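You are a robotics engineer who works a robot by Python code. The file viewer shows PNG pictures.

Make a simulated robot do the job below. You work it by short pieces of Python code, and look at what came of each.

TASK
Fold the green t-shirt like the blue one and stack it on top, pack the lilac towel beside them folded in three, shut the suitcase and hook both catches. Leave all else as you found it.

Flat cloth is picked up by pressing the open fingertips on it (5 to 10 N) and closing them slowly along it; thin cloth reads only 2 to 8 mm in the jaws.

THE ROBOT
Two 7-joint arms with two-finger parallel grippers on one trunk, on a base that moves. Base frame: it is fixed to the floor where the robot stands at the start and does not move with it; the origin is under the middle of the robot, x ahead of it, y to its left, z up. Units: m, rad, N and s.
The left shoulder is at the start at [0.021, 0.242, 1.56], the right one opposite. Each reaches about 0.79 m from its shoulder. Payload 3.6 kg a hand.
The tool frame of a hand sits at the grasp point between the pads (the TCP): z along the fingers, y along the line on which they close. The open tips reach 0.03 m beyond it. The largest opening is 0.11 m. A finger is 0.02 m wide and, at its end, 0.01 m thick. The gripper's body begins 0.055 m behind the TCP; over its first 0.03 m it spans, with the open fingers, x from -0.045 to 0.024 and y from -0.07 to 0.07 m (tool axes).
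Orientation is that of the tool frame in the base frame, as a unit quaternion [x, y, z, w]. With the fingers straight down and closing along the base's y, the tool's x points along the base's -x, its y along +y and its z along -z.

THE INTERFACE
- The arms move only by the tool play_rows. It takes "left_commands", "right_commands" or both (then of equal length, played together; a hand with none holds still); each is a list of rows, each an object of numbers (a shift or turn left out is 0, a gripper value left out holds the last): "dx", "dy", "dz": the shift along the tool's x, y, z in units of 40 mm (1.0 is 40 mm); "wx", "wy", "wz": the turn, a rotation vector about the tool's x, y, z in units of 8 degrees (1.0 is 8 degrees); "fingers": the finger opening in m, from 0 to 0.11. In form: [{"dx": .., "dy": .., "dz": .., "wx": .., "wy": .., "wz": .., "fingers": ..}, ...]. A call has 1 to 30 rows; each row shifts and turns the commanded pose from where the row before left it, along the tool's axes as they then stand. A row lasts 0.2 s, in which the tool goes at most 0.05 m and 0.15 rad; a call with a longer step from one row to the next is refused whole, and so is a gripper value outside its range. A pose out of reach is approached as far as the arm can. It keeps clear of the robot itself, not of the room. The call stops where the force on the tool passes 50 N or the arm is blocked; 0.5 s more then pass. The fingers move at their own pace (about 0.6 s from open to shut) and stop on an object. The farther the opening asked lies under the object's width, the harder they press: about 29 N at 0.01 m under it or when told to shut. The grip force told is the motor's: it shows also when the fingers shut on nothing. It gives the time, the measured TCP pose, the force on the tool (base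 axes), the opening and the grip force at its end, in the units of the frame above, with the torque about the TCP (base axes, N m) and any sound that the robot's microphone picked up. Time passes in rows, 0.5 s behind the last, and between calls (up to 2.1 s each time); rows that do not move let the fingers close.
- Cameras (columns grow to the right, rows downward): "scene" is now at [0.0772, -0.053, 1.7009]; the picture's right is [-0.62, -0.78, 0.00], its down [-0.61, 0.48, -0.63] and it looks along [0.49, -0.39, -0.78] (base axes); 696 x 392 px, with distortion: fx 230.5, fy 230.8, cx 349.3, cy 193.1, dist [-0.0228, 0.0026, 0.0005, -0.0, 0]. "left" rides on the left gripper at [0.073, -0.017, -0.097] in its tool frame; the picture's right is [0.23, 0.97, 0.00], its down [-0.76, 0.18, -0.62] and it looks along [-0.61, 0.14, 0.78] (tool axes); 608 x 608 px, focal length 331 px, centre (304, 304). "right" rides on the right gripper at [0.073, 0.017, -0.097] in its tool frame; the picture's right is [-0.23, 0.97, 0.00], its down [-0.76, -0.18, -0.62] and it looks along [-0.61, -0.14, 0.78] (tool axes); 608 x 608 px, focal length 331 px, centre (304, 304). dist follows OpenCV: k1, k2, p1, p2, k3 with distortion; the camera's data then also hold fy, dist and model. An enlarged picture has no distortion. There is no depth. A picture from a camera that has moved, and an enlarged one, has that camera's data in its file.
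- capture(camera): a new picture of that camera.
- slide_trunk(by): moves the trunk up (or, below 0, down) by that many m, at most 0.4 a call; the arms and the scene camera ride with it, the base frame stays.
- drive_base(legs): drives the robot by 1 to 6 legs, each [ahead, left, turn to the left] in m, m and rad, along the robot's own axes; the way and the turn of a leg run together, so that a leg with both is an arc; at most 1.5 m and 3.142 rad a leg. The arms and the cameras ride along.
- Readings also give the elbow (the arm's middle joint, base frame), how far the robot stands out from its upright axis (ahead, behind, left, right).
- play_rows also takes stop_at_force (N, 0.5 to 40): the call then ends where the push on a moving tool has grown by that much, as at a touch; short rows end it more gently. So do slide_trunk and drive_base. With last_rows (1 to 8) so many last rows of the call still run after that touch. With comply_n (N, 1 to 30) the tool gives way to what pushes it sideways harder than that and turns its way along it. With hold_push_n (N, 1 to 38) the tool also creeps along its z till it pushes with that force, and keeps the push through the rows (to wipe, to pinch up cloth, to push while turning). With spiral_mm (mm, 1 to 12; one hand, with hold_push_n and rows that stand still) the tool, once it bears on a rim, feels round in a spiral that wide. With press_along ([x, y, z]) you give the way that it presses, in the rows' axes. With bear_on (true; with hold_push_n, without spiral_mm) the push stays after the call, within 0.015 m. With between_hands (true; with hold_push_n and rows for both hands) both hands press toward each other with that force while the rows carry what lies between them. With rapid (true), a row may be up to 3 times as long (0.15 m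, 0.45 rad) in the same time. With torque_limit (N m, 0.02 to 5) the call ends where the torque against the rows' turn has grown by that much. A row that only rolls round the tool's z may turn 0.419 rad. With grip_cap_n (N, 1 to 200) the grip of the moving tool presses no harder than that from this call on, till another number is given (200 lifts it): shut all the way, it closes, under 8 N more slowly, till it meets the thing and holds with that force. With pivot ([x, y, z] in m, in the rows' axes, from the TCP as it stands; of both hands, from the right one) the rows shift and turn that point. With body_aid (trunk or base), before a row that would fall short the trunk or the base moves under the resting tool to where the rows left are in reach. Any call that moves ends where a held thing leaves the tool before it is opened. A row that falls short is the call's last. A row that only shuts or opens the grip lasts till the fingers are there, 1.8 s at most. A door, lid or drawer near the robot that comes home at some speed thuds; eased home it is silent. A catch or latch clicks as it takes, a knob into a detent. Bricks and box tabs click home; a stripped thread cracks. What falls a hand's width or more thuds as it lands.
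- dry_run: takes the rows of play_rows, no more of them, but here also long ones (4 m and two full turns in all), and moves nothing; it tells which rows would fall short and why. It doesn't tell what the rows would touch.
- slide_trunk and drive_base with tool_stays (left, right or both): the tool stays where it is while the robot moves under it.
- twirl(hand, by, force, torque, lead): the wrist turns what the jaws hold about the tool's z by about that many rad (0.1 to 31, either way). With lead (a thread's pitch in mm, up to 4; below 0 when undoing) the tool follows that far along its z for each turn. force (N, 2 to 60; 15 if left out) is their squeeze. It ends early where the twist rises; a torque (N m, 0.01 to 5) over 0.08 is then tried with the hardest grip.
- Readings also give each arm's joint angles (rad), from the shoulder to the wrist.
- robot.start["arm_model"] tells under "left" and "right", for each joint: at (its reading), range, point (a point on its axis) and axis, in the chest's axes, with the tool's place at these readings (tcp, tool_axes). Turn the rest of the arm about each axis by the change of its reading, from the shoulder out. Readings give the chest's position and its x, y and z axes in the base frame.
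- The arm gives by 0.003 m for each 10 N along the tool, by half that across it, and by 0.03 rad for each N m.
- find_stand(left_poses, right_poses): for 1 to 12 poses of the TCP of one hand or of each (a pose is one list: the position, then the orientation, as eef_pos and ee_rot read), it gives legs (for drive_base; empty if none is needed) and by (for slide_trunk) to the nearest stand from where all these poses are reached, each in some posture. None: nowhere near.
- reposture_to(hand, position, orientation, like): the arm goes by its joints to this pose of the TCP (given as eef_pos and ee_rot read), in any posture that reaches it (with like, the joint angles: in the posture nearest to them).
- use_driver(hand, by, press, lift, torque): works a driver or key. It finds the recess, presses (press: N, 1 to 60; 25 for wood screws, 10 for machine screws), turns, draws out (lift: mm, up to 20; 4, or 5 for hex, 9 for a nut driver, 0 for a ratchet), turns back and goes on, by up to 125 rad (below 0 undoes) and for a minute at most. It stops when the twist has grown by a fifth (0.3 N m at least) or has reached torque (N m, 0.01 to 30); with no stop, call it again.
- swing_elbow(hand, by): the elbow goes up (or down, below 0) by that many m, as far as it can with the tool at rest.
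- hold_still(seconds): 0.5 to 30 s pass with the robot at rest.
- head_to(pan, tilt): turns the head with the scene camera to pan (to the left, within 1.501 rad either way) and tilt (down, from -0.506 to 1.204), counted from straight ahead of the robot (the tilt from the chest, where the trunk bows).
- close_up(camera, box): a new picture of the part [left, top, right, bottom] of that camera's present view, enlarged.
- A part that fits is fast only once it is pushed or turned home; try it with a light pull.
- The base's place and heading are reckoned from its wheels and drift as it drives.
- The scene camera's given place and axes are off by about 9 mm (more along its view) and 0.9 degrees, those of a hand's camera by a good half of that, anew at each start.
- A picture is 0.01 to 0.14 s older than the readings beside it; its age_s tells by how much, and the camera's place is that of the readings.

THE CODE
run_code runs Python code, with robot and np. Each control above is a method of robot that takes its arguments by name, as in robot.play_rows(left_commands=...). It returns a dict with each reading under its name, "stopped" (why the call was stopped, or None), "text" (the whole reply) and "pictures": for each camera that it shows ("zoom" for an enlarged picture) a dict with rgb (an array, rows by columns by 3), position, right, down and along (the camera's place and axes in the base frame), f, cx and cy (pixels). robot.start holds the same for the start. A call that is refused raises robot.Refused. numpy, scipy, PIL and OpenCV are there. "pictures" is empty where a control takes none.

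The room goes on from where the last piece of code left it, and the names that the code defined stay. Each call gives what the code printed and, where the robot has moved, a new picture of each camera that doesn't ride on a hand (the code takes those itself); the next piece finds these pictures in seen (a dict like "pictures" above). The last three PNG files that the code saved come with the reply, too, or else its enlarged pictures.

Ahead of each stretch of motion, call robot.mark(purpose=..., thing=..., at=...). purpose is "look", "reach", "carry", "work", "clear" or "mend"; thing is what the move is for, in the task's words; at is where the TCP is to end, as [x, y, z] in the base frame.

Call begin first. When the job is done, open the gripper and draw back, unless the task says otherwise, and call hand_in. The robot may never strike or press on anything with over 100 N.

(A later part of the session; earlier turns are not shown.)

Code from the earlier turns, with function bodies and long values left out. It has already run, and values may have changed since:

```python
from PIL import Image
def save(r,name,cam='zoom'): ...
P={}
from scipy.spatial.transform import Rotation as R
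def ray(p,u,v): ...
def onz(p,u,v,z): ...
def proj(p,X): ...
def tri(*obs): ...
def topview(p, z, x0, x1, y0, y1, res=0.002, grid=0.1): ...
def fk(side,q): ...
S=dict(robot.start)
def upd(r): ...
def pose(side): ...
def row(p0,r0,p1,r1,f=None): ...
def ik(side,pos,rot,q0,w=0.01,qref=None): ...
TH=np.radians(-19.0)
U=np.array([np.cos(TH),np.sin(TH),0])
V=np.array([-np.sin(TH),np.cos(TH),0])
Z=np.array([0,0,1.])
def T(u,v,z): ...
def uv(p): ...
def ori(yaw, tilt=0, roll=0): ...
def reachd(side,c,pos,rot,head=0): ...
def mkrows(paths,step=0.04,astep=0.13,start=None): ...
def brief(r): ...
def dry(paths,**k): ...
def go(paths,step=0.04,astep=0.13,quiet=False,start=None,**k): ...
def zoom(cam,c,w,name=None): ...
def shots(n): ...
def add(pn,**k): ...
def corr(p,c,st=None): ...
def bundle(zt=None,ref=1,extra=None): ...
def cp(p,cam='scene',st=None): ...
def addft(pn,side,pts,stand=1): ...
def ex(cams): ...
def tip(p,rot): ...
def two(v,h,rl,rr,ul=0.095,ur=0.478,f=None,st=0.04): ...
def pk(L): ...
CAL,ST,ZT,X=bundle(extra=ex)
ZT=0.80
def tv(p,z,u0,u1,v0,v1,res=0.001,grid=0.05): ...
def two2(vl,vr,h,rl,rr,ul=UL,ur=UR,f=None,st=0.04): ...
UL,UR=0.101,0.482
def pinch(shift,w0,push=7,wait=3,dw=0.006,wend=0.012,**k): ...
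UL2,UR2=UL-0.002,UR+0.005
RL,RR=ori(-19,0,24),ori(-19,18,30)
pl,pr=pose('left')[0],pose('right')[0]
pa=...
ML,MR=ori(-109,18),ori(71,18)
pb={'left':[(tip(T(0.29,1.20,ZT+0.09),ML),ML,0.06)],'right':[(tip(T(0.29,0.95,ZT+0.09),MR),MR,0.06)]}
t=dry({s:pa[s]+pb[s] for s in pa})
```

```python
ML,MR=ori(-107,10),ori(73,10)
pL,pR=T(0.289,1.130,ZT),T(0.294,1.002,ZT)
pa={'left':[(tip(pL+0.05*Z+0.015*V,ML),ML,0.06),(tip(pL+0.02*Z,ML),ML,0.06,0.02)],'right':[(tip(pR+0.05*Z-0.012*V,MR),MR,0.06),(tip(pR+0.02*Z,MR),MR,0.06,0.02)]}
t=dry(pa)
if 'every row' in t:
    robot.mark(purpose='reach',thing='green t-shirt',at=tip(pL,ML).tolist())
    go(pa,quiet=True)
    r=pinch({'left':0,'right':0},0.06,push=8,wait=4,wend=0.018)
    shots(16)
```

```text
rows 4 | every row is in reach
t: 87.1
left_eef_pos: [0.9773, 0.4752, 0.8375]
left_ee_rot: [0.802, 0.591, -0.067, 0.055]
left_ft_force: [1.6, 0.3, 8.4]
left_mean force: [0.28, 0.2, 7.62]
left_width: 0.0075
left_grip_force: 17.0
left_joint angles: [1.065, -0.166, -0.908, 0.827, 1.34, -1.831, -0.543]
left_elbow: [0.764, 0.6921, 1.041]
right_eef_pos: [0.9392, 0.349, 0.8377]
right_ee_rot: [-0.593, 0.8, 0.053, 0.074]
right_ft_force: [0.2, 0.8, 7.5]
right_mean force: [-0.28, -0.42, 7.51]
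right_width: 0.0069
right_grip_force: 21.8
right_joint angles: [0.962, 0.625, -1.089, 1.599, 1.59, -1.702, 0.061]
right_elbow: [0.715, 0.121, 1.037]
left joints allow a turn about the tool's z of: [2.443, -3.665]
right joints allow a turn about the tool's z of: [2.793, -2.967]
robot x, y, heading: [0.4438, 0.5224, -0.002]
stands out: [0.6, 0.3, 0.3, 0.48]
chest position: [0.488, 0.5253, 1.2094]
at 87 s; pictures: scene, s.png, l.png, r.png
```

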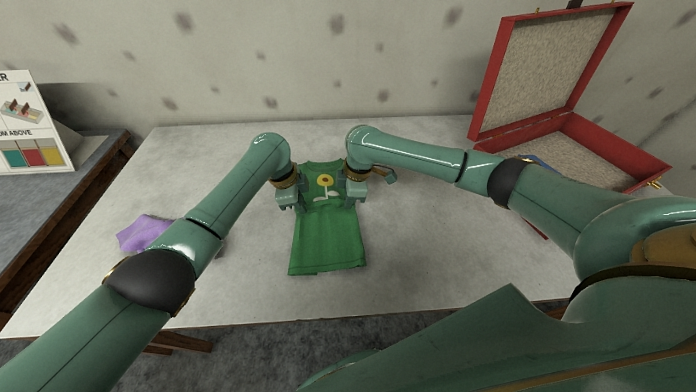

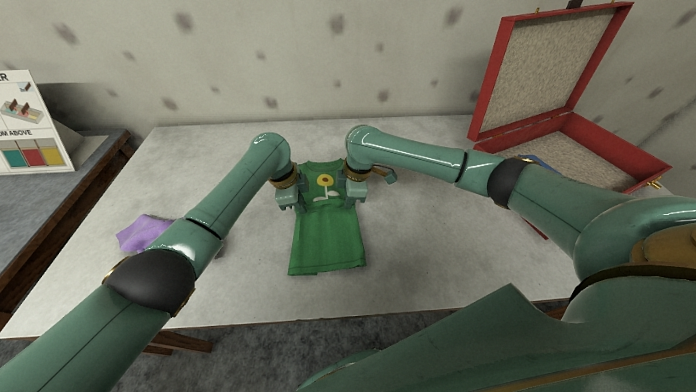

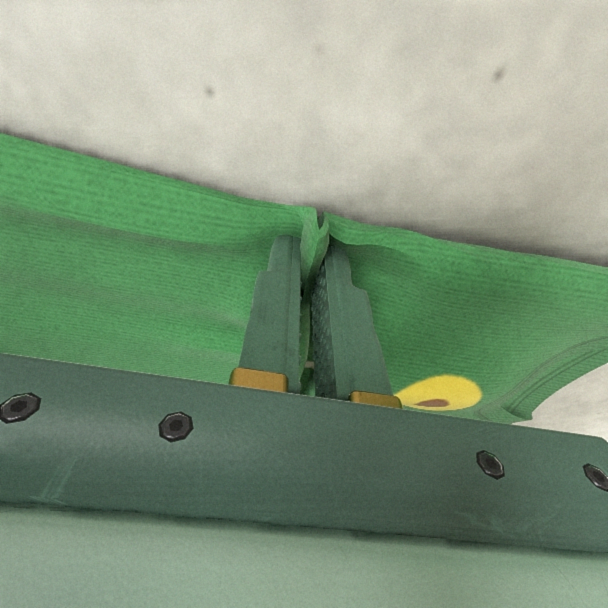

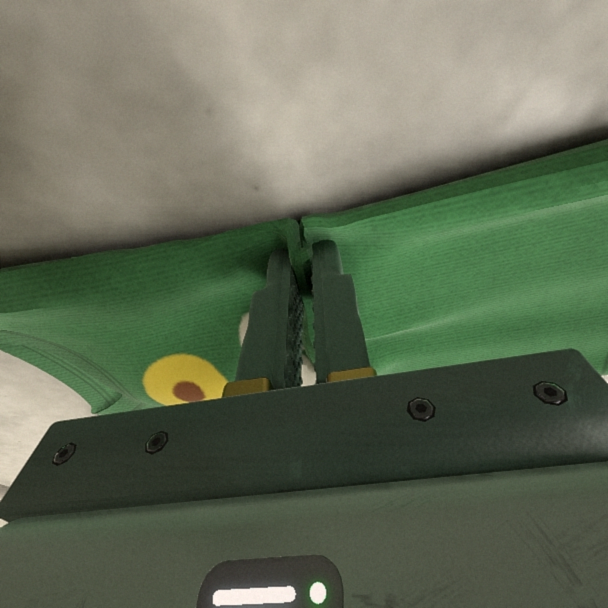

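```python
c0=lambda k,c: cp(P[k],c,ST[0])
print('leg foot',onz(c0('r0','right'),280,128,0),uv(onz(c0('r0','right'),280,128,0)),onz(c0('s4','scene'),466,355,0))
print('wall',[uv(onz(c0('r0','right'),u,v,0)) for u,v in((128,295),(50,0))],[uv(onz(c0('r3','right'),u,v,0)) for u,v in((178,222),(45,0))])
LID={}
for k,a,b in (('lidL',(227,21),(324,13)),('lidR',(522,72),(665,37)),('pinL',(278,27),(381,8)),('pinR',(466,54),(597,21)),('tabL',(354,32),(466,8)),('tabR',(385,36),(503,10)),('hingeL',(183,167),(268,191)),('hingeR',(417,211),(507,227))):
    x,e=tri((c0('su1','scene'),*a),(c0('su4','scene'),*b)); LID[k]=x; print(k,x,np.round(e,4))
print('blue',[onz(c0('b1','scene'),u,v,ZT+0.02) for u,v in ((202,68),(256,58),(405,90),(465,126),(189,288),(471,356))])
print('blue r3',[onz(c0('r3','right'),u,v,ZT+0.02) for u,v in ((369,178),(400,243),(421,241),(464,221),(481,205),(454,129))])
print(tri((c0('b1','scene'),405,90),(c0('r3','right'),421,241),(cp(P['su5']),303,144)),tri((c0('b1','scene'),465,126),(c0('r3','right'),400,243),(cp(P['su5']),345,145)))
```

```text
leg foot [ 0.3907 -0.491   0.    ] [0.0493 0.0265 0.    ] [ 0.4082 -0.4906  0.    ]
wall [array([ 0.7404, -0.5663,  0.    ]), array([-0.1739, -0.552 ,  0.    ])] [array([ 0.737 , -0.5567,  0.    ]), array([-0.1062, -0.5477,  0.    ])]
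lidL [ 1.0423 -0.081   1.1892] [0.0004 0.0004]
lidR [ 1.0159 -0.5517  1.1925] [0.0018 0.0018]
pinL [ 1.0207 -0.1644  1.204 ] [0.0005 0.0005]
pinR [ 1.0256 -0.4639  1.2038] [0.0007 0.0007]
tabL [ 1.0345 -0.289   1.2082] [0.0001 0.0001]
tabR [ 1.0355 -0.3395  1.2085] [0.0014 0.0014]
hingeL [ 0.9603 -0.0807  0.887 ] [0.0001 0.0001]
hingeR [ 0.9744 -0.5552  0.8846] [0.0032 0.0032]
blue [array([ 0.8762, -0.1308,  0.82  ]), array([ 0.897 , -0.1668,  0.82  ]), array([ 0.8983, -0.2689,  0.82  ]), array([ 0.8776, -0.3089,  0.82  ]), array([ 0.6899, -0.1397,  0.82  ]), array([ 0.6923, -0.311 ,  0.82  ])]
blue r3 [array([ 0.6921, -0.3065,  0.82  ]), array([ 0.8801, -0.3104,  0.82  ]), array([ 0.9019, -0.2672,  0.82  ]), array([ 0.9009, -0.1699,  0.82  ]), array([ 0.8793, -0.1302,  0.82  ]), array([ 0.6903, -0.1423,  0.82  ])]
(array([ 0.904 , -0.2687,  0.8155]), [0.00219406971488614, 0.0020901754444344212, 0.000631934586646592]) (array([ 0.881 , -0.3104,  0.8176]), [0.000973142201191128, 0.0008873754467927633, 0.00011729936386425344])
at 87 s; pictures: none, as the robot has not moved
```

```python
def tippos(s): p,r=pose(s); return p+0.03*r.apply([0,0,1])
tl,tr=tippos('left'),tippos('right'); c=(tl+tr)/2; SEP=np.linalg.norm(tl-tr)+0.004; print(c,SEP)
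def pair(c,yaw,lean=0,sep=None,tilt=10,f=None,st=0.04):
    """two hands on a line across 'yaw'; lean: fingers lean forward (deg) about that line"""
    sep=sep or SEP; Rz=R.from_euler('z',yaw,degrees=True); Rl=Rz*R.from_euler('y',-lean,degrees=True)
    a,b=Rl*ori(-90,tilt),Rl*ori(90,tilt); e=Rz.apply([0,sep/2,0])
    return (tip(np.array(c)+e,a),a,f,st),(tip(np.array(c)-e,b),b,f,st)
pa=pk([pair(c+0.06*Z,-17,st=0.015),pair(c+0.21*Z,-17,st=0.025),pair([0.944,0.47,1.125],0,st=0.025)])
t=dry(pa)
if 'every row' in t:
    robot.mark(purpose='work',thing='green t-shirt',at=pa['left'][-1][0].tolist())
    r=go(pa); shots(17)
```

```text
[0.9584 0.4122 0.8081] 0.12521200896450327
rows 17 | every row is in reach
t: 90.9
left_eef_pos: [0.9454, 0.5391, 1.1498]
left_ee_rot: [0.704, 0.705, -0.064, 0.059]
left_ft_force: [-0.1, 0.1, -0.3]
left_width: 0.0072
left_grip_force: 16.4
left_joint angles: [1.662, 0.188, -1.079, 1.405, 2.435, -2.407, 0.553]
left_elbow: [0.8199, 0.8001, 1.21]
right_eef_pos: [0.9451, 0.4035, 1.1505]
right_ee_rot: [-0.702, 0.707, 0.061, 0.06]
right_ft_force: [-0.1, 0.4, 0.1]
right_width: 0.0069
right_grip_force: 21.2
right_joint angles: [1.724, 0.517, -1.187, 1.578, 2.517, -2.288, 0.367]
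right_elbow: [0.792, 0.1521, 1.226]
left joints allow a turn about the tool's z of: [3.84, -3.142]
right joints allow a turn about the tool's z of: [3.316, -3.84]
robot x, y, heading: [0.4437, 0.5224, -0.002]
stands out: [0.56, 0.3, 0.35, 0.45]
chest position: [0.4892, 0.5252, 1.2101]
at 91 s; pictures: scene, s.png, l.png, r.png
```

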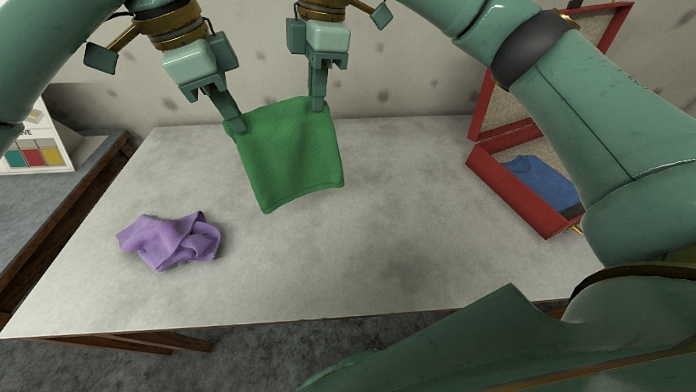

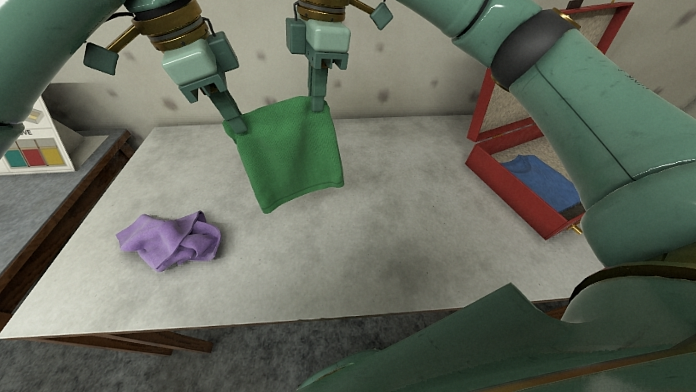

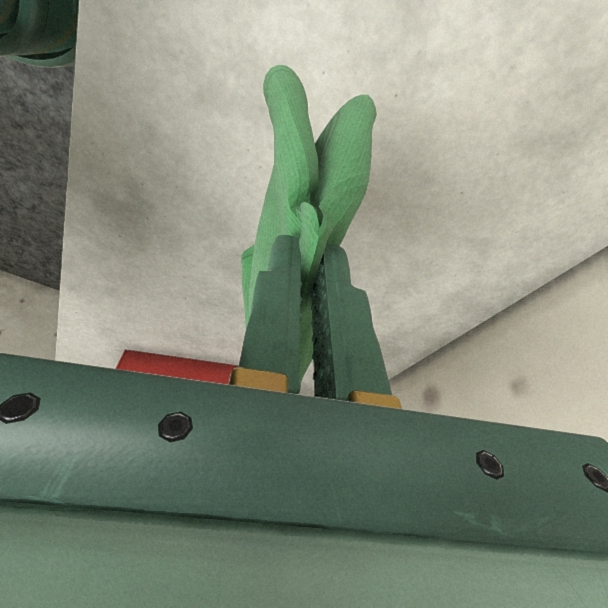

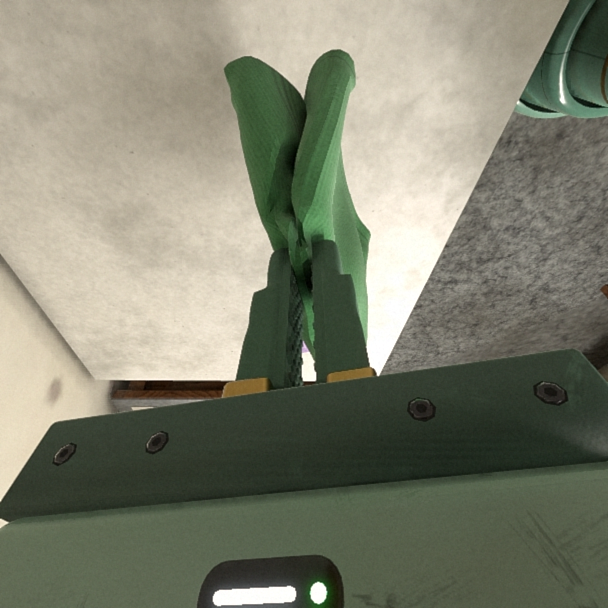

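```python
def onx(p,u,v,x):
    o,d=ray(p,u,v); return o+d*(x-o[0])/d[0]
print([onx(cp(P['s17']),u,v,0.925) for u,v in((265,213),(343,186))])
robot.mark(purpose='carry',thing='green t-shirt',at=[0.71,-0.155,1.15])
r=upd(robot.drive_base(legs=[[0.21-0.4437,-0.17-0.5224,0.002]])); brief(r)
r=upd(robot.head_to(pan=-0.1,tilt=0.8))
shots(18)
```

```text
[array([0.925 , 0.5583, 0.9108]), array([0.925 , 0.3698, 0.9184])]
t: 96.3
left_eef_pos: [0.7213, -0.1573, 1.15]
left_ee_rot: [0.7, 0.709, -0.062, 0.058]
left_ft_force: [0.1, -0.2, -0.6]
left_width: 0.0072
left_grip_force: 15.8
left_joint angles: [1.663, 0.187, -1.079, 1.4, 2.436, -2.41, 0.55]
left_elbow: [0.5918, 0.102, 1.21]
right_eef_pos: [0.7224, -0.2929, 1.1501]
right_ee_rot: [0.707, -0.702, -0.062, -0.06]
right_ft_force: [0.0, -0.1, 0.0]
right_width: 0.0069
right_grip_force: 21.8
right_joint angles: [1.724, 0.518, -1.187, 1.58, 2.515, -2.286, 0.367]
right_elbow: [0.572, -0.545, 1.226]
robot x, y, heading: [0.2158, -0.1782, 0.012]
stands out: [0.56, 0.33, 0.35, 0.45]
chest position: [0.2645, -0.1776, 1.2102]
at 98 s; pictures: scene, s.png, l.png, r.png
```

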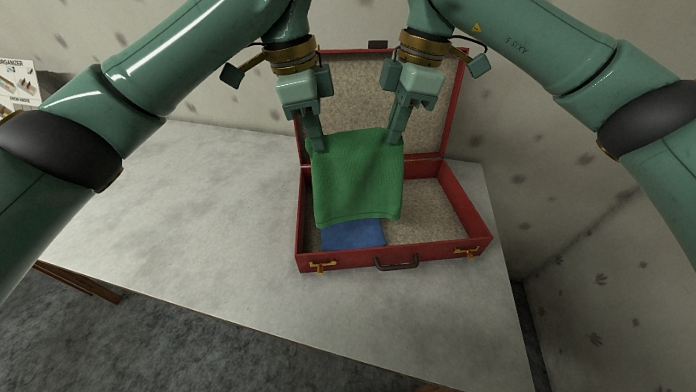

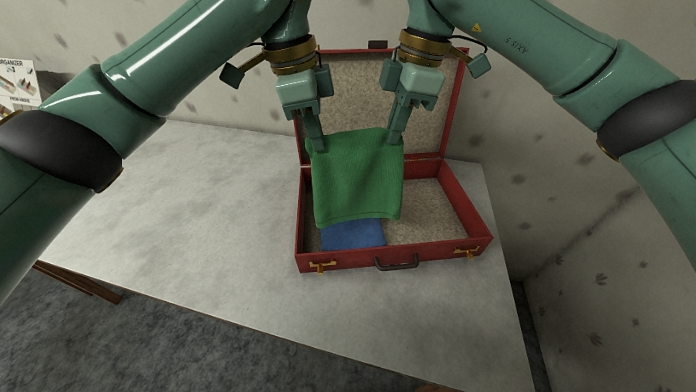

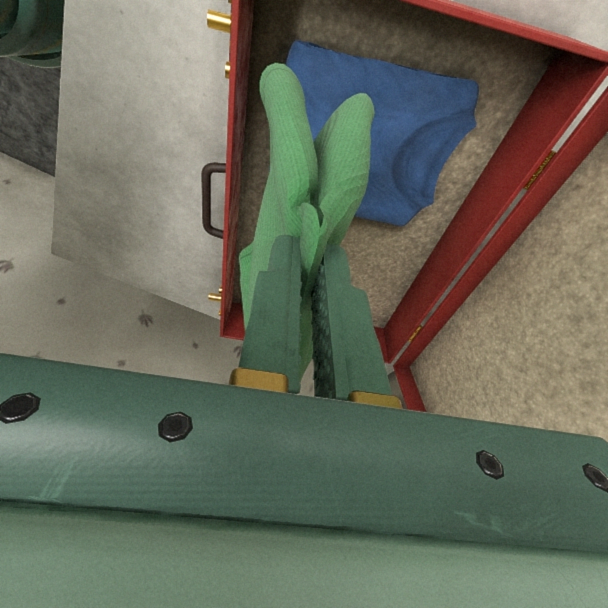

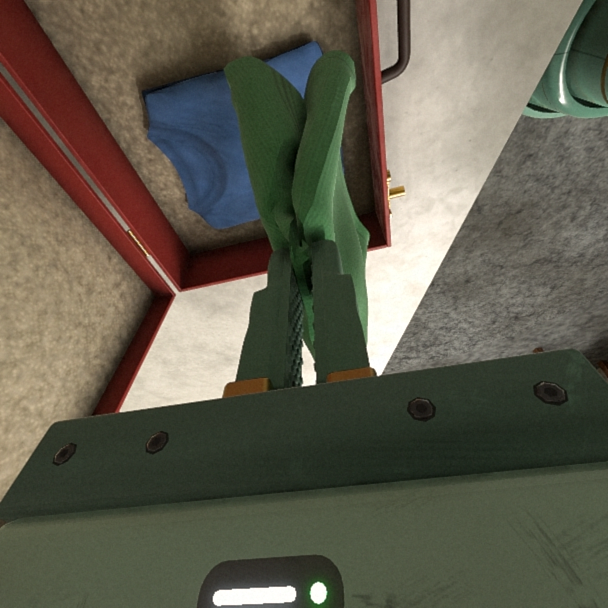

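```python
L,Rr,Sc=cp(P['l18'],'left'),cp(P['r18'],'right'),cp(P['s18'])
print('L',[onz(L,u,v,0.818) for u,v in((296,41),(477,81),(475,125),(433,203),(402,225))])
print('R',[onz(Rr,u,v,0.818) for u,v in((318,43),(143,94),(147,136),(189,205),(217,229))])
print('S',[onz(Sc,u,v,0.818) for u,v in((321,250),(386,245))])
print('case',onz(Sc,299,272,0.802),onz(Sc,480,254,0.802),onz(Sc,295,257,0.888),onz(Sc,493,238,0.888),onz(Rr,390,245,0.888),onz(Rr,177,290,0.888),onz(L,221,334,0.888))
print(tri((L,477,81),(Rr,217,229)),tri((L,402,225),(Rr,143,94)))
YB=-0.222
for ln in (15,20,25):
    print(ln); dry(pk([pair([0.875,YB,1.045],0,ln),pair([0.79,YB,0.93],0,ln),pair([0.705,YB,0.845],0,ln)]))
```

```text
L [array([ 0.6933, -0.14  ,  0.818 ]), array([ 0.8829, -0.1278,  0.818 ]), array([ 0.9059, -0.1657,  0.818 ]), array([ 0.9096, -0.2654,  0.818 ]), array([ 0.8848, -0.3077,  0.818 ])]
R [array([ 0.6926, -0.3075,  0.818 ]), array([ 0.8853, -0.3068,  0.818 ]), array([ 0.9051, -0.267 ,  0.818 ]), array([ 0.9   , -0.1722,  0.818 ]), array([ 0.8789, -0.1262,  0.818 ])]
S [array([ 0.694 , -0.1349,  0.818 ]), array([ 0.6946, -0.3065,  0.818 ])]
case [ 0.6458 -0.0787  0.802 ] [ 0.6551 -0.5547  0.802 ] [ 0.6391 -0.0837  0.888 ] [ 0.6489 -0.5475  0.888 ] [ 0.6422 -0.0916  0.888 ] [ 0.9481 -0.0855  0.888 ] [ 0.6546 -0.5447  0.888 ]
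(array([ 0.8797, -0.1274,  0.8208]), [0.0017900312539603066, 0.0017900312539600074]) (array([ 0.8845, -0.307 ,  0.8193]), [0.0002095185224906393, 0.00020951852249020028])
15
rows 13 | every row is in reach
20
rows 13 | every row is in reach
25
rows 13 | every row is in reach
at 98 s; pictures: scene
```

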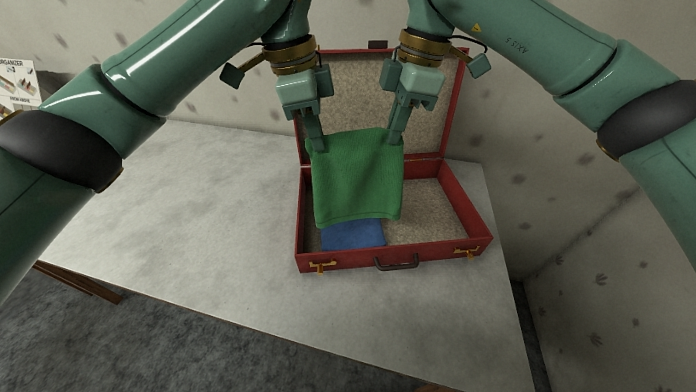

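```python
YB=-0.221
pa=pk([pair([0.875,YB+0.002,1.105],1,12,st=0.025),pair([0.888,YB+0.002,1.045],1,15,st=0.015),pair([0.862,YB+0.002,1.01],1,17,st=0.015),pair([0.785,YB,0.93],1,22,st=0.018)])
t=dry(pa)
if 'every row' in t:
    robot.mark(purpose='carry',thing='green t-shirt',at=pair([0.705,YB,0.85],1,25)[0][0].tolist())
    r=go(pa); shots(19)
```

```text
rows 21 | every row is in reach
t: 102.9
left_eef_pos: [0.7728, -0.1537, 0.9577]
left_ee_rot: [0.696, 0.687, 0.077, 0.193]
left_ft_force: [0.2, -0.1, -0.1]
left_width: 0.0072
left_grip_force: 15.6
left_joint angles: [1.114, 0.204, -1.012, 1.564, 1.326, -1.923, 0.061]
left_elbow: [0.5469, 0.1079, 1.0491]
right_eef_pos: [0.7748, -0.2889, 0.9574]
right_ee_rot: [0.708, -0.675, 0.072, -0.194]
right_ft_force: [0.0, 0.4, 0.3]
right_width: 0.0066
right_grip_force: 20.3
right_joint angles: [1.131, 0.522, -1.04, 1.723, 1.443, -1.787, -0.065]
right_elbow: [0.535, -0.548, 1.0677]
left joints allow a turn about the tool's z of: [3.142, -3.316]
right joints allow a turn about the tool's z of: [3.142, -2.967]
robot x, y, heading: [0.2159, -0.1777, 0.012]
stands out: [0.59, 0.33, 0.35, 0.45]
chest position: [0.2645, -0.1759, 1.2101]
at 103 s; pictures: scene, s.png, l.png, r.png
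```

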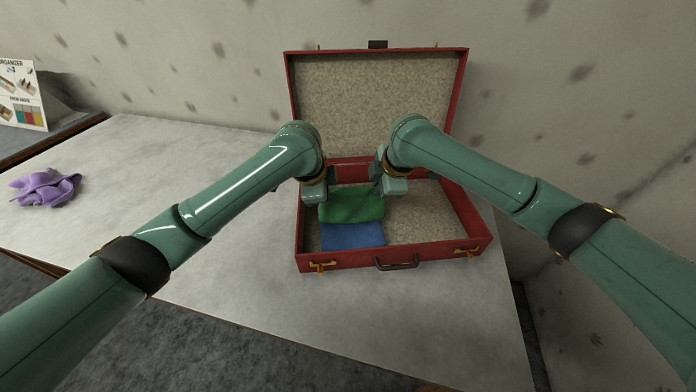

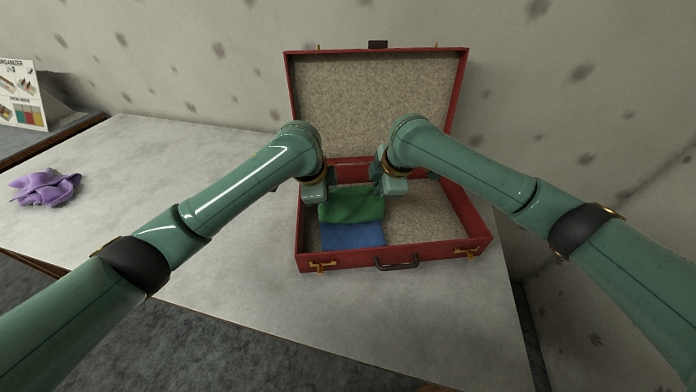

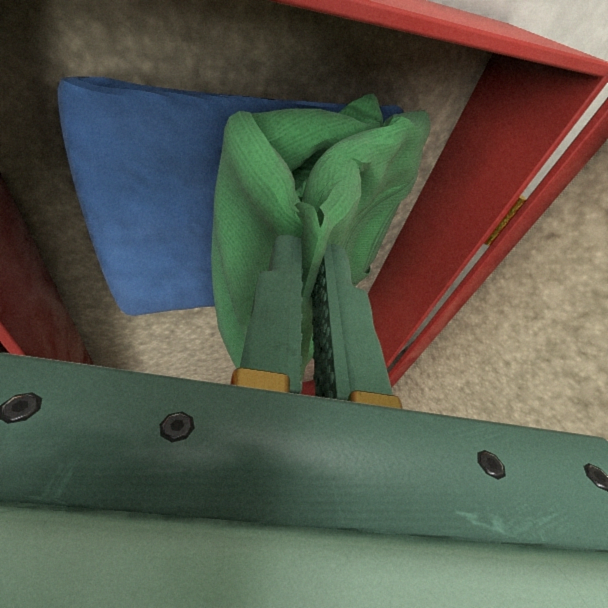

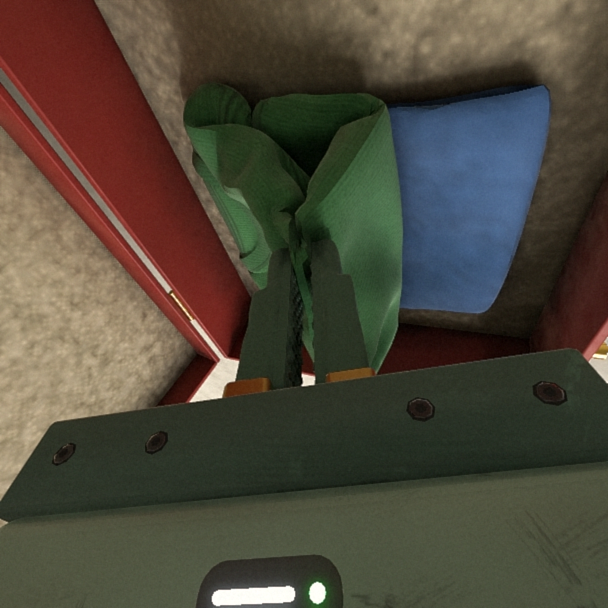

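```python
zoom('left',(335,190),280,'z1.png'); zoom('right',(280,190),280,'z2.png'); zoom('scene',(352,205),130,'z3.png');
```

```text
at 103 s; pictures: z1.png, z2.png, z3.png
```

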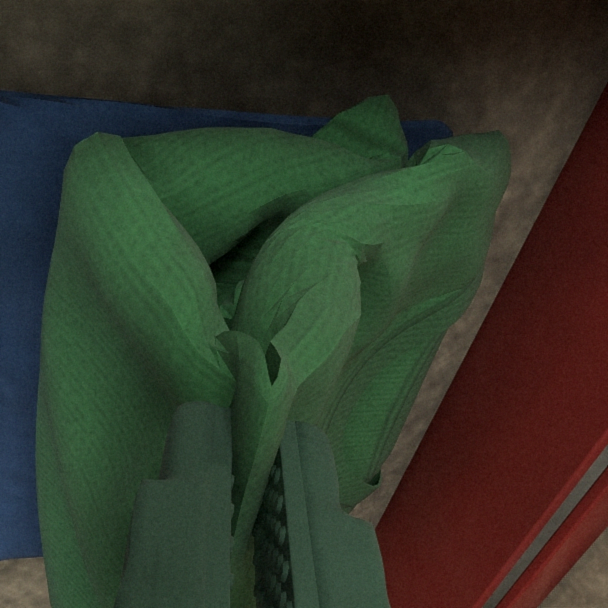

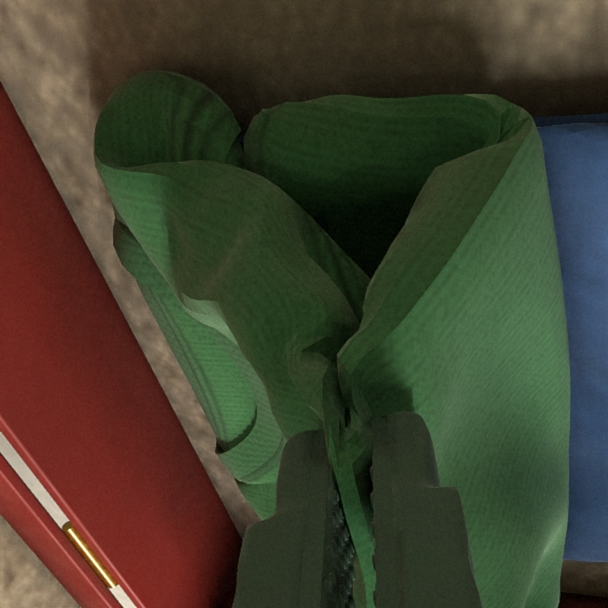

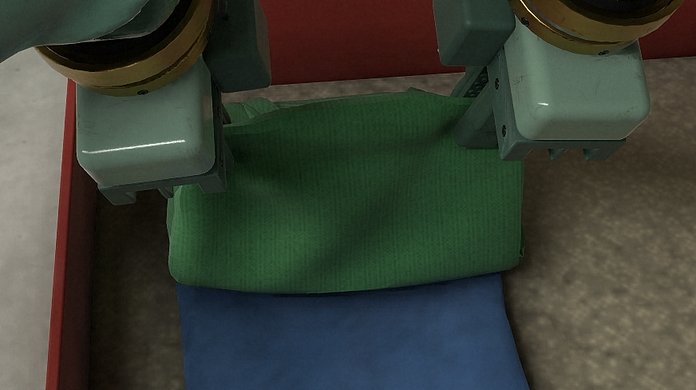

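```python
pa=pk([pair([0.735,YB+0.003,0.888],1,24,st=0.018),pair([0.700,YB+0.003,0.853],1,26,st=0.015)])
t=dry(pa)
if 'every row' in t:
    r=go(pa); shots(20)
```

```text
rows 8 | every row is in reach
t: 105.1
left_eef_pos: [0.6855, -0.1507, 0.8802]
left_ee_rot: [0.695, 0.678, 0.1, 0.219]
left_ft_force: [0.6, -0.1, 0.0]
left_width: 0.0069
left_grip_force: 15.8
left_joint angles: [0.869, 0.326, -1.148, 1.871, 1.042, -1.838, 0.197]
left_elbow: [0.4941, 0.144, 0.9912]
right_eef_pos: [0.6887, -0.2859, 0.8795]
right_ee_rot: [0.708, -0.665, 0.095, -0.22]
right_ft_force: [-0.1, 0.3, 0.5]
right_width: 0.0066
right_grip_force: 20.3
right_joint angles: [0.871, 0.634, -1.129, 2.014, 1.1, -1.658, 0.063]
right_elbow: [0.4779, -0.5789, 1.019]
left joints allow a turn about the tool's z of: [4.014, -2.618]
right joints allow a turn about the tool's z of: [3.665, -3.316]
robot x, y, heading: [0.2159, -0.1777, 0.012]
stands out: [0.5, 0.33, 0.38, 0.48]
chest position: [0.2645, -0.1759, 1.2101]
at 106 s; pictures: scene, s.png, l.png, r.png
```

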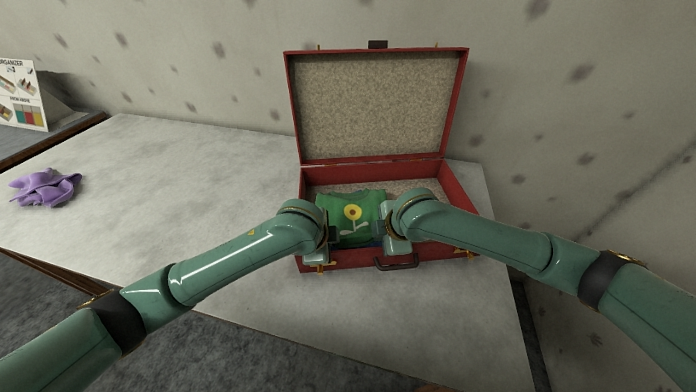

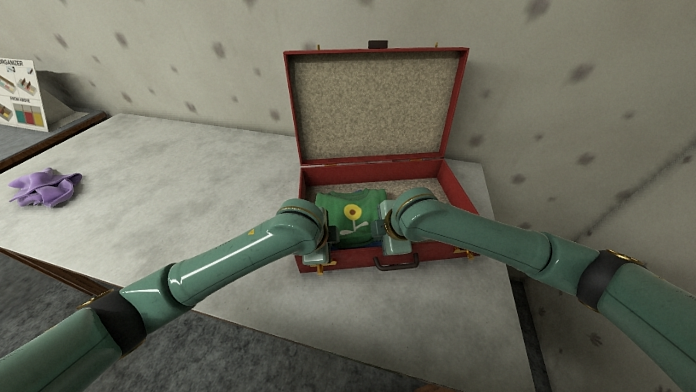

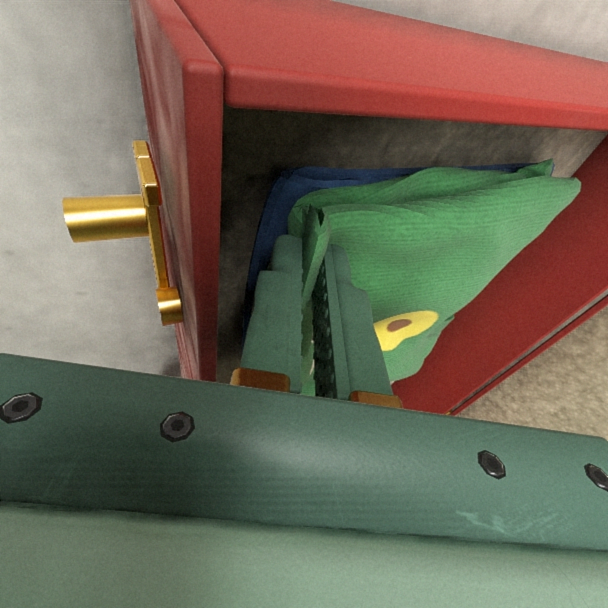

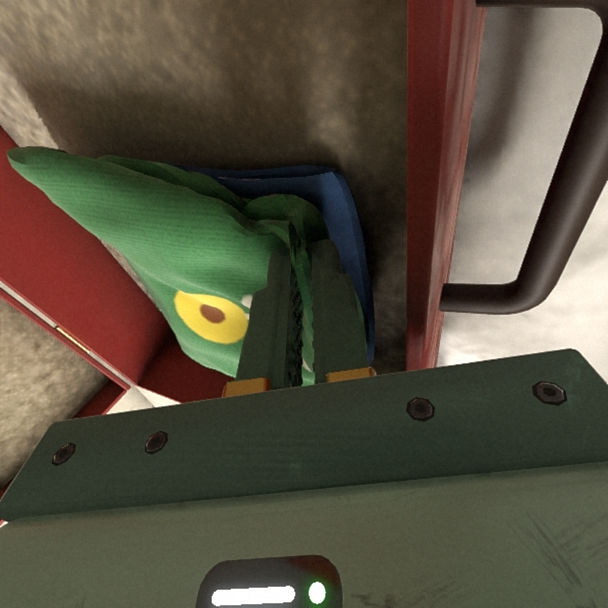

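```python
P['z20']=zoom('scene',(352,215),130,'z1.png')
Image.fromarray(topview(cp(P['z20']),0.84,0.62,0.97,-0.40,-0.05,res=0.0005,grid=0.05)).save('top.png')
```

```text
at 106 s; pictures: z1.png, top.png
```

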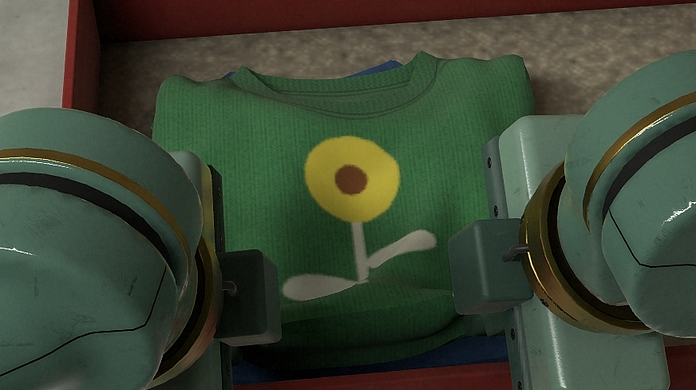

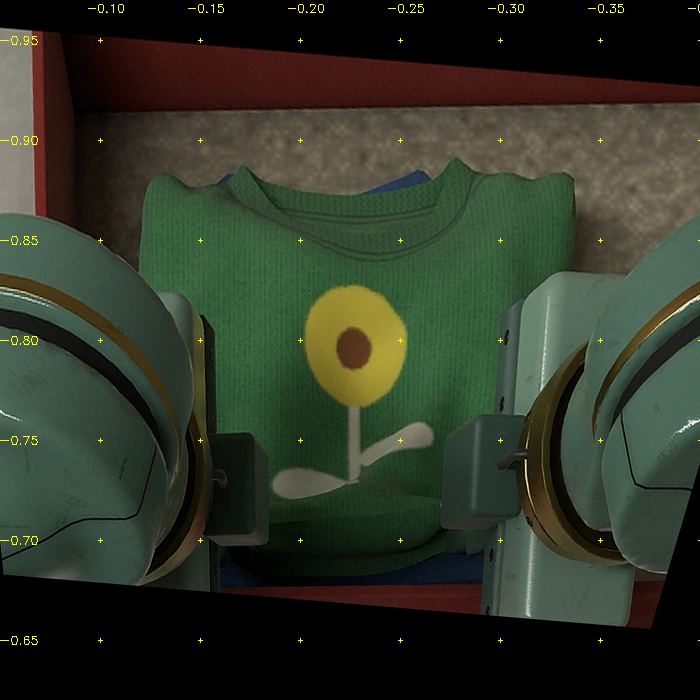

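```python
robot.mark(purpose='clear',thing='green t-shirt',at=[0.66,-0.05,1.02])
c=np.array([0.700,YB+0.003,0.853])
pa=pk([pair(c,1,26,f=0.024),pair(c+[0,0,0.004],1,26,f=0.024),pair(c+[-0.012,0,0.035],1,24,f=0.026,st=0.015),pair(c+[-0.015,0,0.07],1,18,f=0.03,sep=0.15)])
a,b=ori(-60,8),ori(60,8)
pa['left'].append((tip([0.66,-0.03,0.99],a),a,0.05)); pa['right'].append((tip([0.66,-0.42,0.99],b),b,0.05))
t=dry(pa)
if 'every row' in t:
    r=go(pa); shots(21)
    P['z21']=zoom('scene',(352,220),130,'z1.png')
```

```text
rows 11 | every row is in reach
t: 108.6
left_eef_pos: [0.6592, -0.0261, 1.0201]
left_ee_rot: [0.499, 0.864, -0.036, 0.06]
left_ft_force: [0.1, -0.7, 0.0]
left_width: 0.0501
left_grip_force: 0.0
left_joint angles: [1.279, 0.665, -1.054, 2.009, 2.145, -2.238, 0.956]
left_elbow: [0.5231, 0.2419, 1.115]
right_eef_pos: [0.6571, -0.4237, 1.0198]
right_ee_rot: [-0.499, 0.864, 0.034, 0.061]
right_ft_force: [0.2, 0.2, 0.2]
right_width: 0.0495
right_grip_force: 0.0
right_joint angles: [1.292, 1.018, -1.073, 2.068, 2.14, -2.037, 0.634]
right_elbow: [0.466, -0.6672, 1.1471]
left joints allow a turn about the tool's z of: [4.363, -2.269]
right joints allow a turn about the tool's z of: [2.443, -4.014]
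robot x, y, heading: [0.2159, -0.1777, 0.012]
stands out: [0.5, 0.33, 0.49, 0.57]
chest position: [0.2645, -0.1759, 1.21]
at 109 s; pictures: scene, l.png, r.png, z1.png
```

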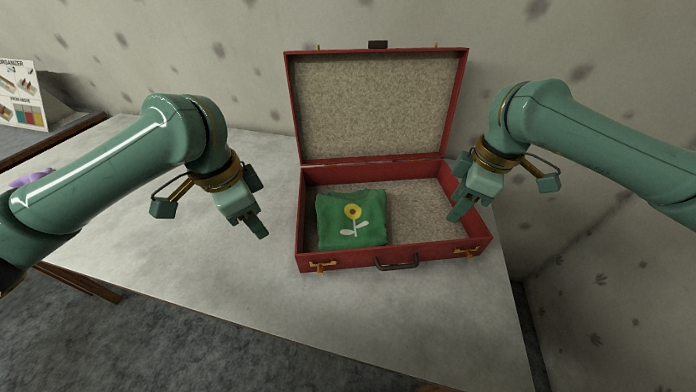

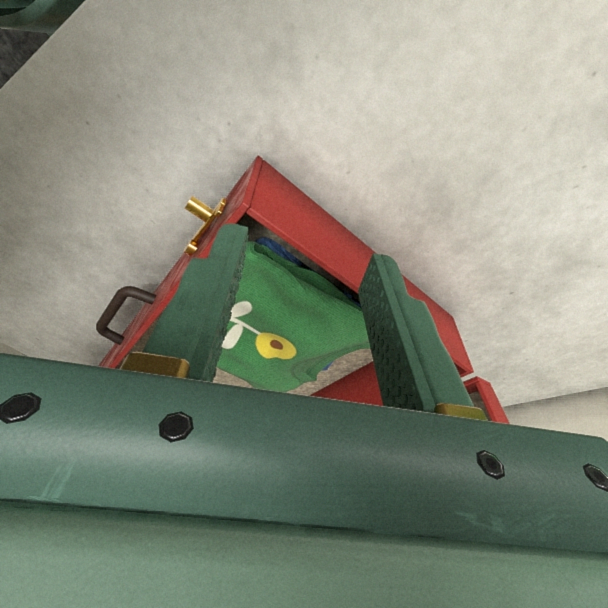

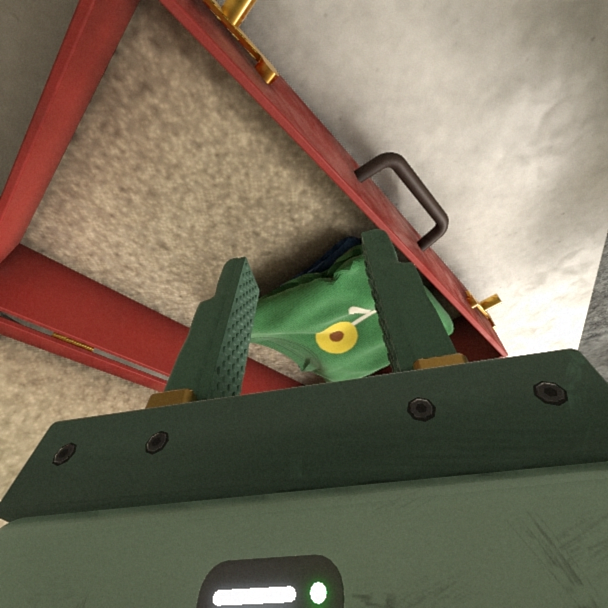

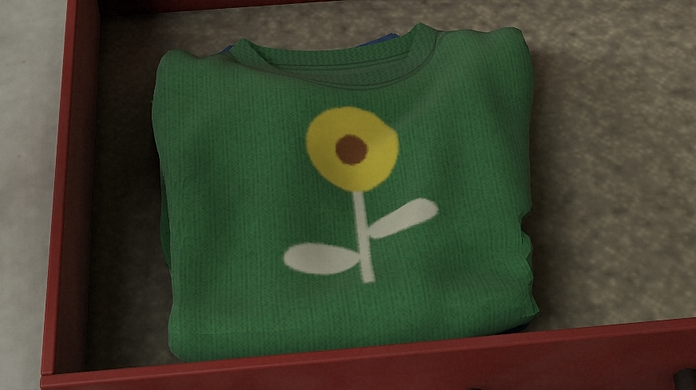

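```python
P['zl21']=zoom('left',(290,310),220,'z2.png'); P['zr21']=zoom('right',(350,310),240,'z3.png')
print('flower',tri((cp(P['z21']),351,149),(cp(P['l21'],'left'),276,345),(cp(P['r21'],'right'),337,336)))
Image.fromarray(topview(cp(P['z21']),0.842,0.62,0.97,-0.40,-0.05,res=0.0005,grid=0.05)).save('top.png')
```

```text
flower (array([ 0.7853, -0.2258,  0.8555]), [0.00018005474526794837, 0.003654500077757879, 0.003812894790232844])
at 109 s; pictures: z2.png, z3.png, top.png
```

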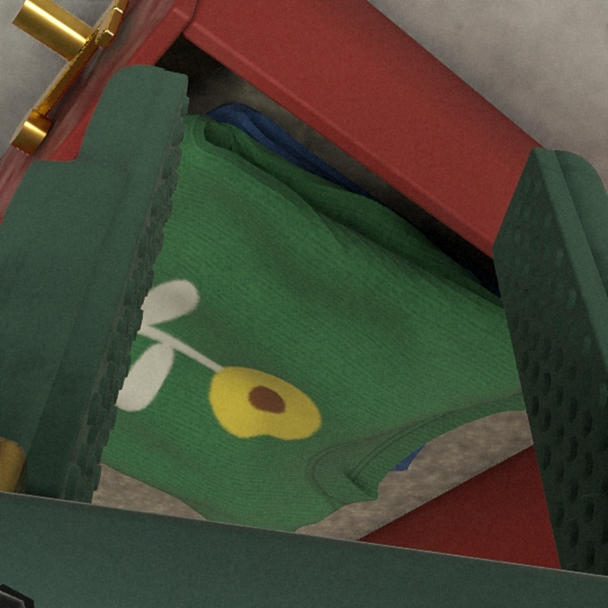

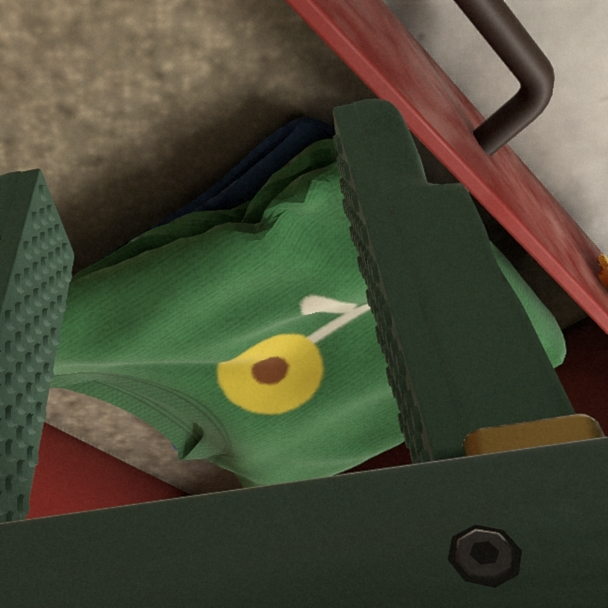

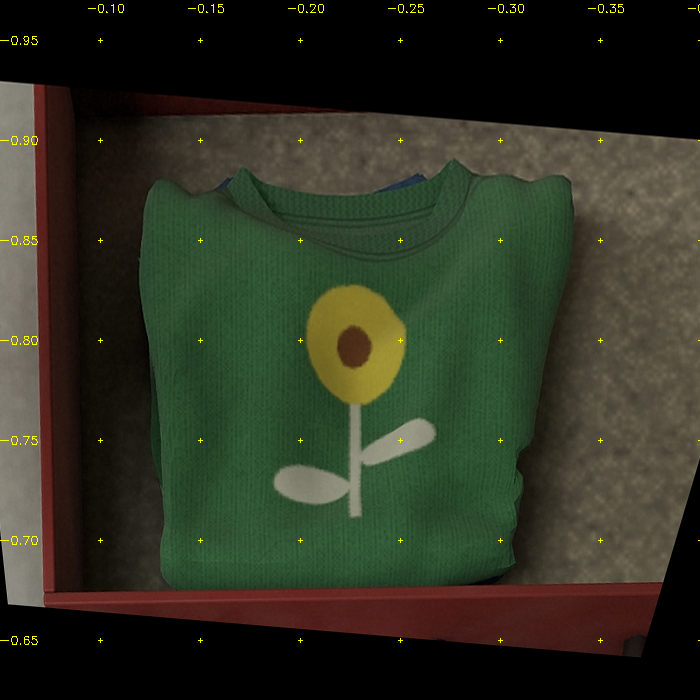

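```python
def leg_to(x,y,h):
    x0,y0,h0=S['robot x, y, heading']; th=h-h0
    d=R.from_euler('z',-h0).apply([x-x0,y-y0,0])[:2]
    if abs(th)>1e-4:
        A=np.array([[np.sin(th),-(1-np.cos(th))],[1-np.cos(th),np.sin(th)]])/th; d=np.linalg.solve(A,d)
    return [float(d[0]),float(d[1]),float(th)]
g=T(-0.25,1.27,0); lg=leg_to(g[0],g[1],TH); print(g,lg)
robot.mark(purpose='reach',thing='lilac towel',at=T(0.2,1.42,1.02).tolist())
r=upd(robot.drive_base(legs=[lg])); brief(r)
r=upd(robot.head_to(pan=0.1,tilt=0.9))
shots(22)
```

```text
[0.5126 0.7822 0.    ] [0.14085737097756587, 0.9997926721947741, -0.34361255787892264]
t: 114.2
left_eef_pos: [0.9822, 0.7863, 1.02]
left_ee_rot: [0.639, 0.766, -0.045, 0.052]
left_ft_force: [0.2, -0.1, 0.3]
left_width: 0.0501
left_grip_force: 0.1
left_joint angles: [1.281, 0.665, -1.056, 2.009, 2.145, -2.238, 0.955]
left_elbow: [0.943, 1.0841, 1.1148]
right_eef_pos: [0.8471, 0.4121, 1.0199]
right_ee_rot: [-0.344, 0.936, 0.024, 0.067]
right_ft_force: [0.1, 0.5, 0.0]
right_width: 0.0495
right_grip_force: 0.0
right_joint angles: [1.292, 1.018, -1.073, 2.068, 2.138, -2.035, 0.632]
right_elbow: [0.5862, 0.2462, 1.1468]
robot x, y, heading: [0.5165, 0.7864, -0.328]
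stands out: [0.5, 0.32, 0.49, 0.57]
chest position: [0.56, 0.7769, 1.2099]
at 115 s; pictures: scene, s.png, l.png, r.png
```

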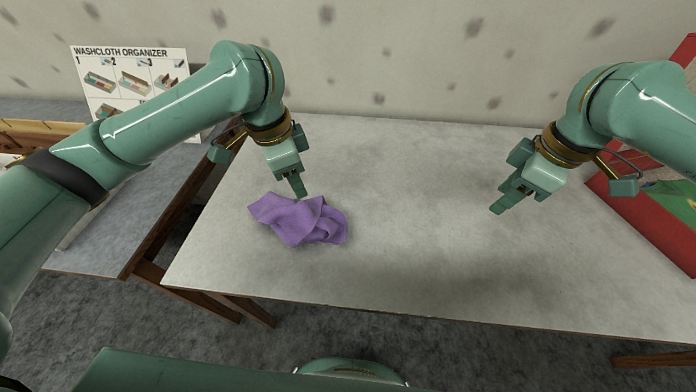

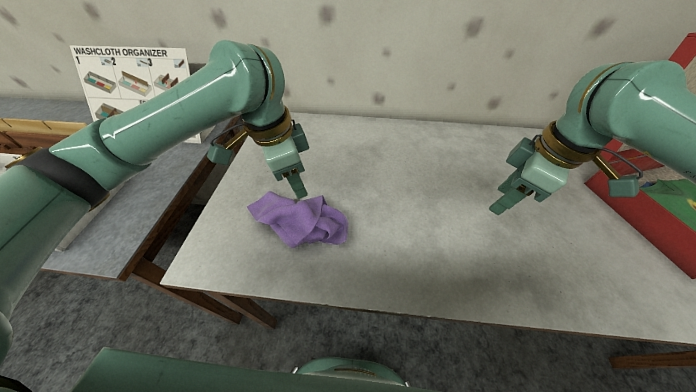

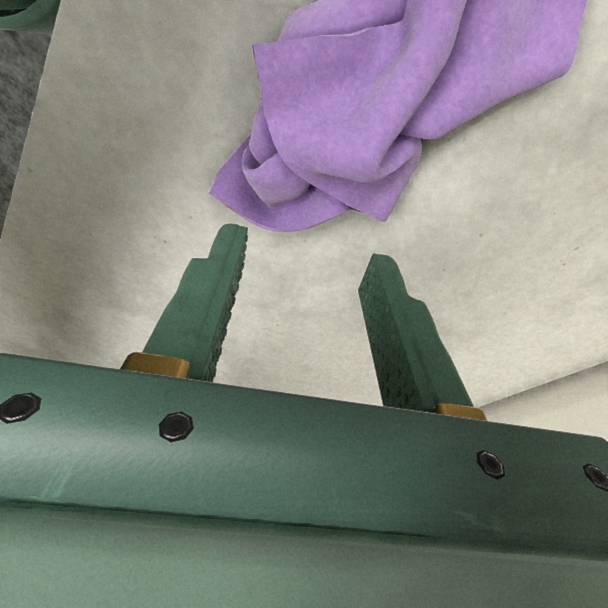

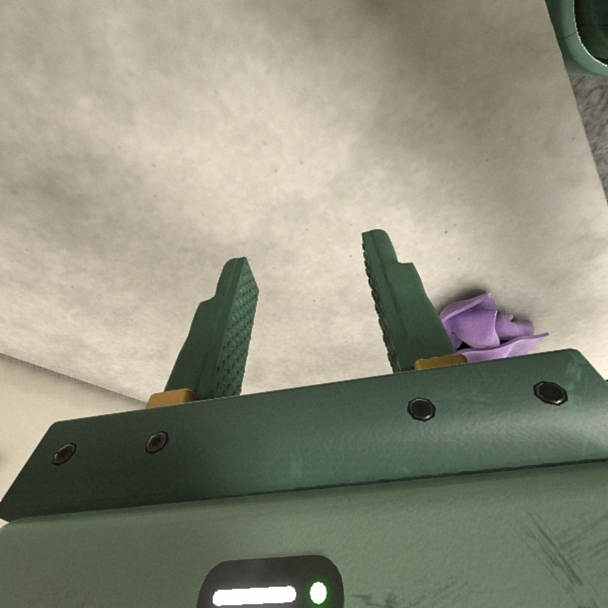

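```python
P['a22']=zoom('scene',(298,218),120,'z1.png'); P['b22']=zoom('left',(350,130),300,'z2.png'); P['c22']=zoom('right',(495,330),130,'z3.png')
```

```text
at 115 s; pictures: z1.png, z2.png, z3.png
```

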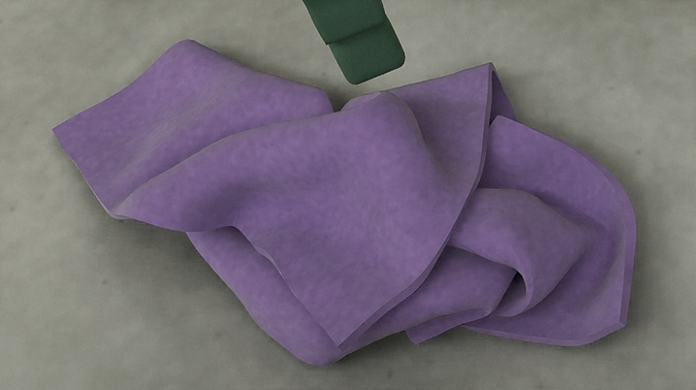

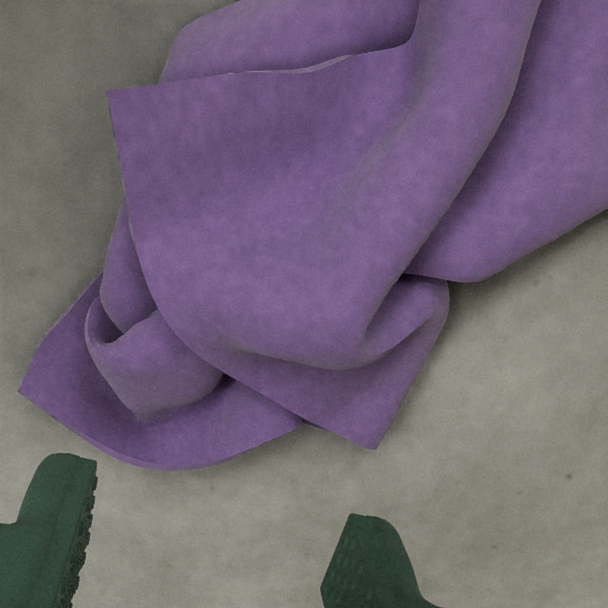

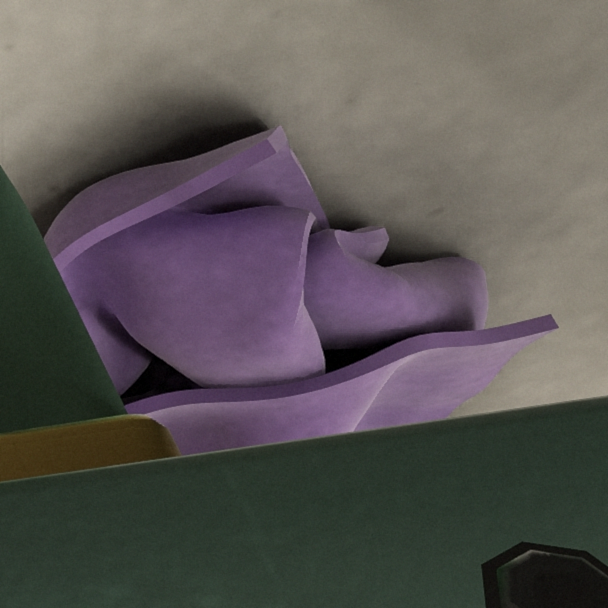

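```python
def crop(pn,box,name,k=4):
    im=Image.fromarray(P[pn]['rgb']).crop(box); im.resize((im.width*k,im.height*k),Image.LANCZOS).save(name)
crop('l13',(390,200,570,345),'z1.png',5); crop('l3',(480,315,590,390),'z2.png',7); P['d22']=zoom('left',(480,128),256,'z3.png')
```

```text
at 115 s; pictures: z1.png, z2.png, z3.png
```

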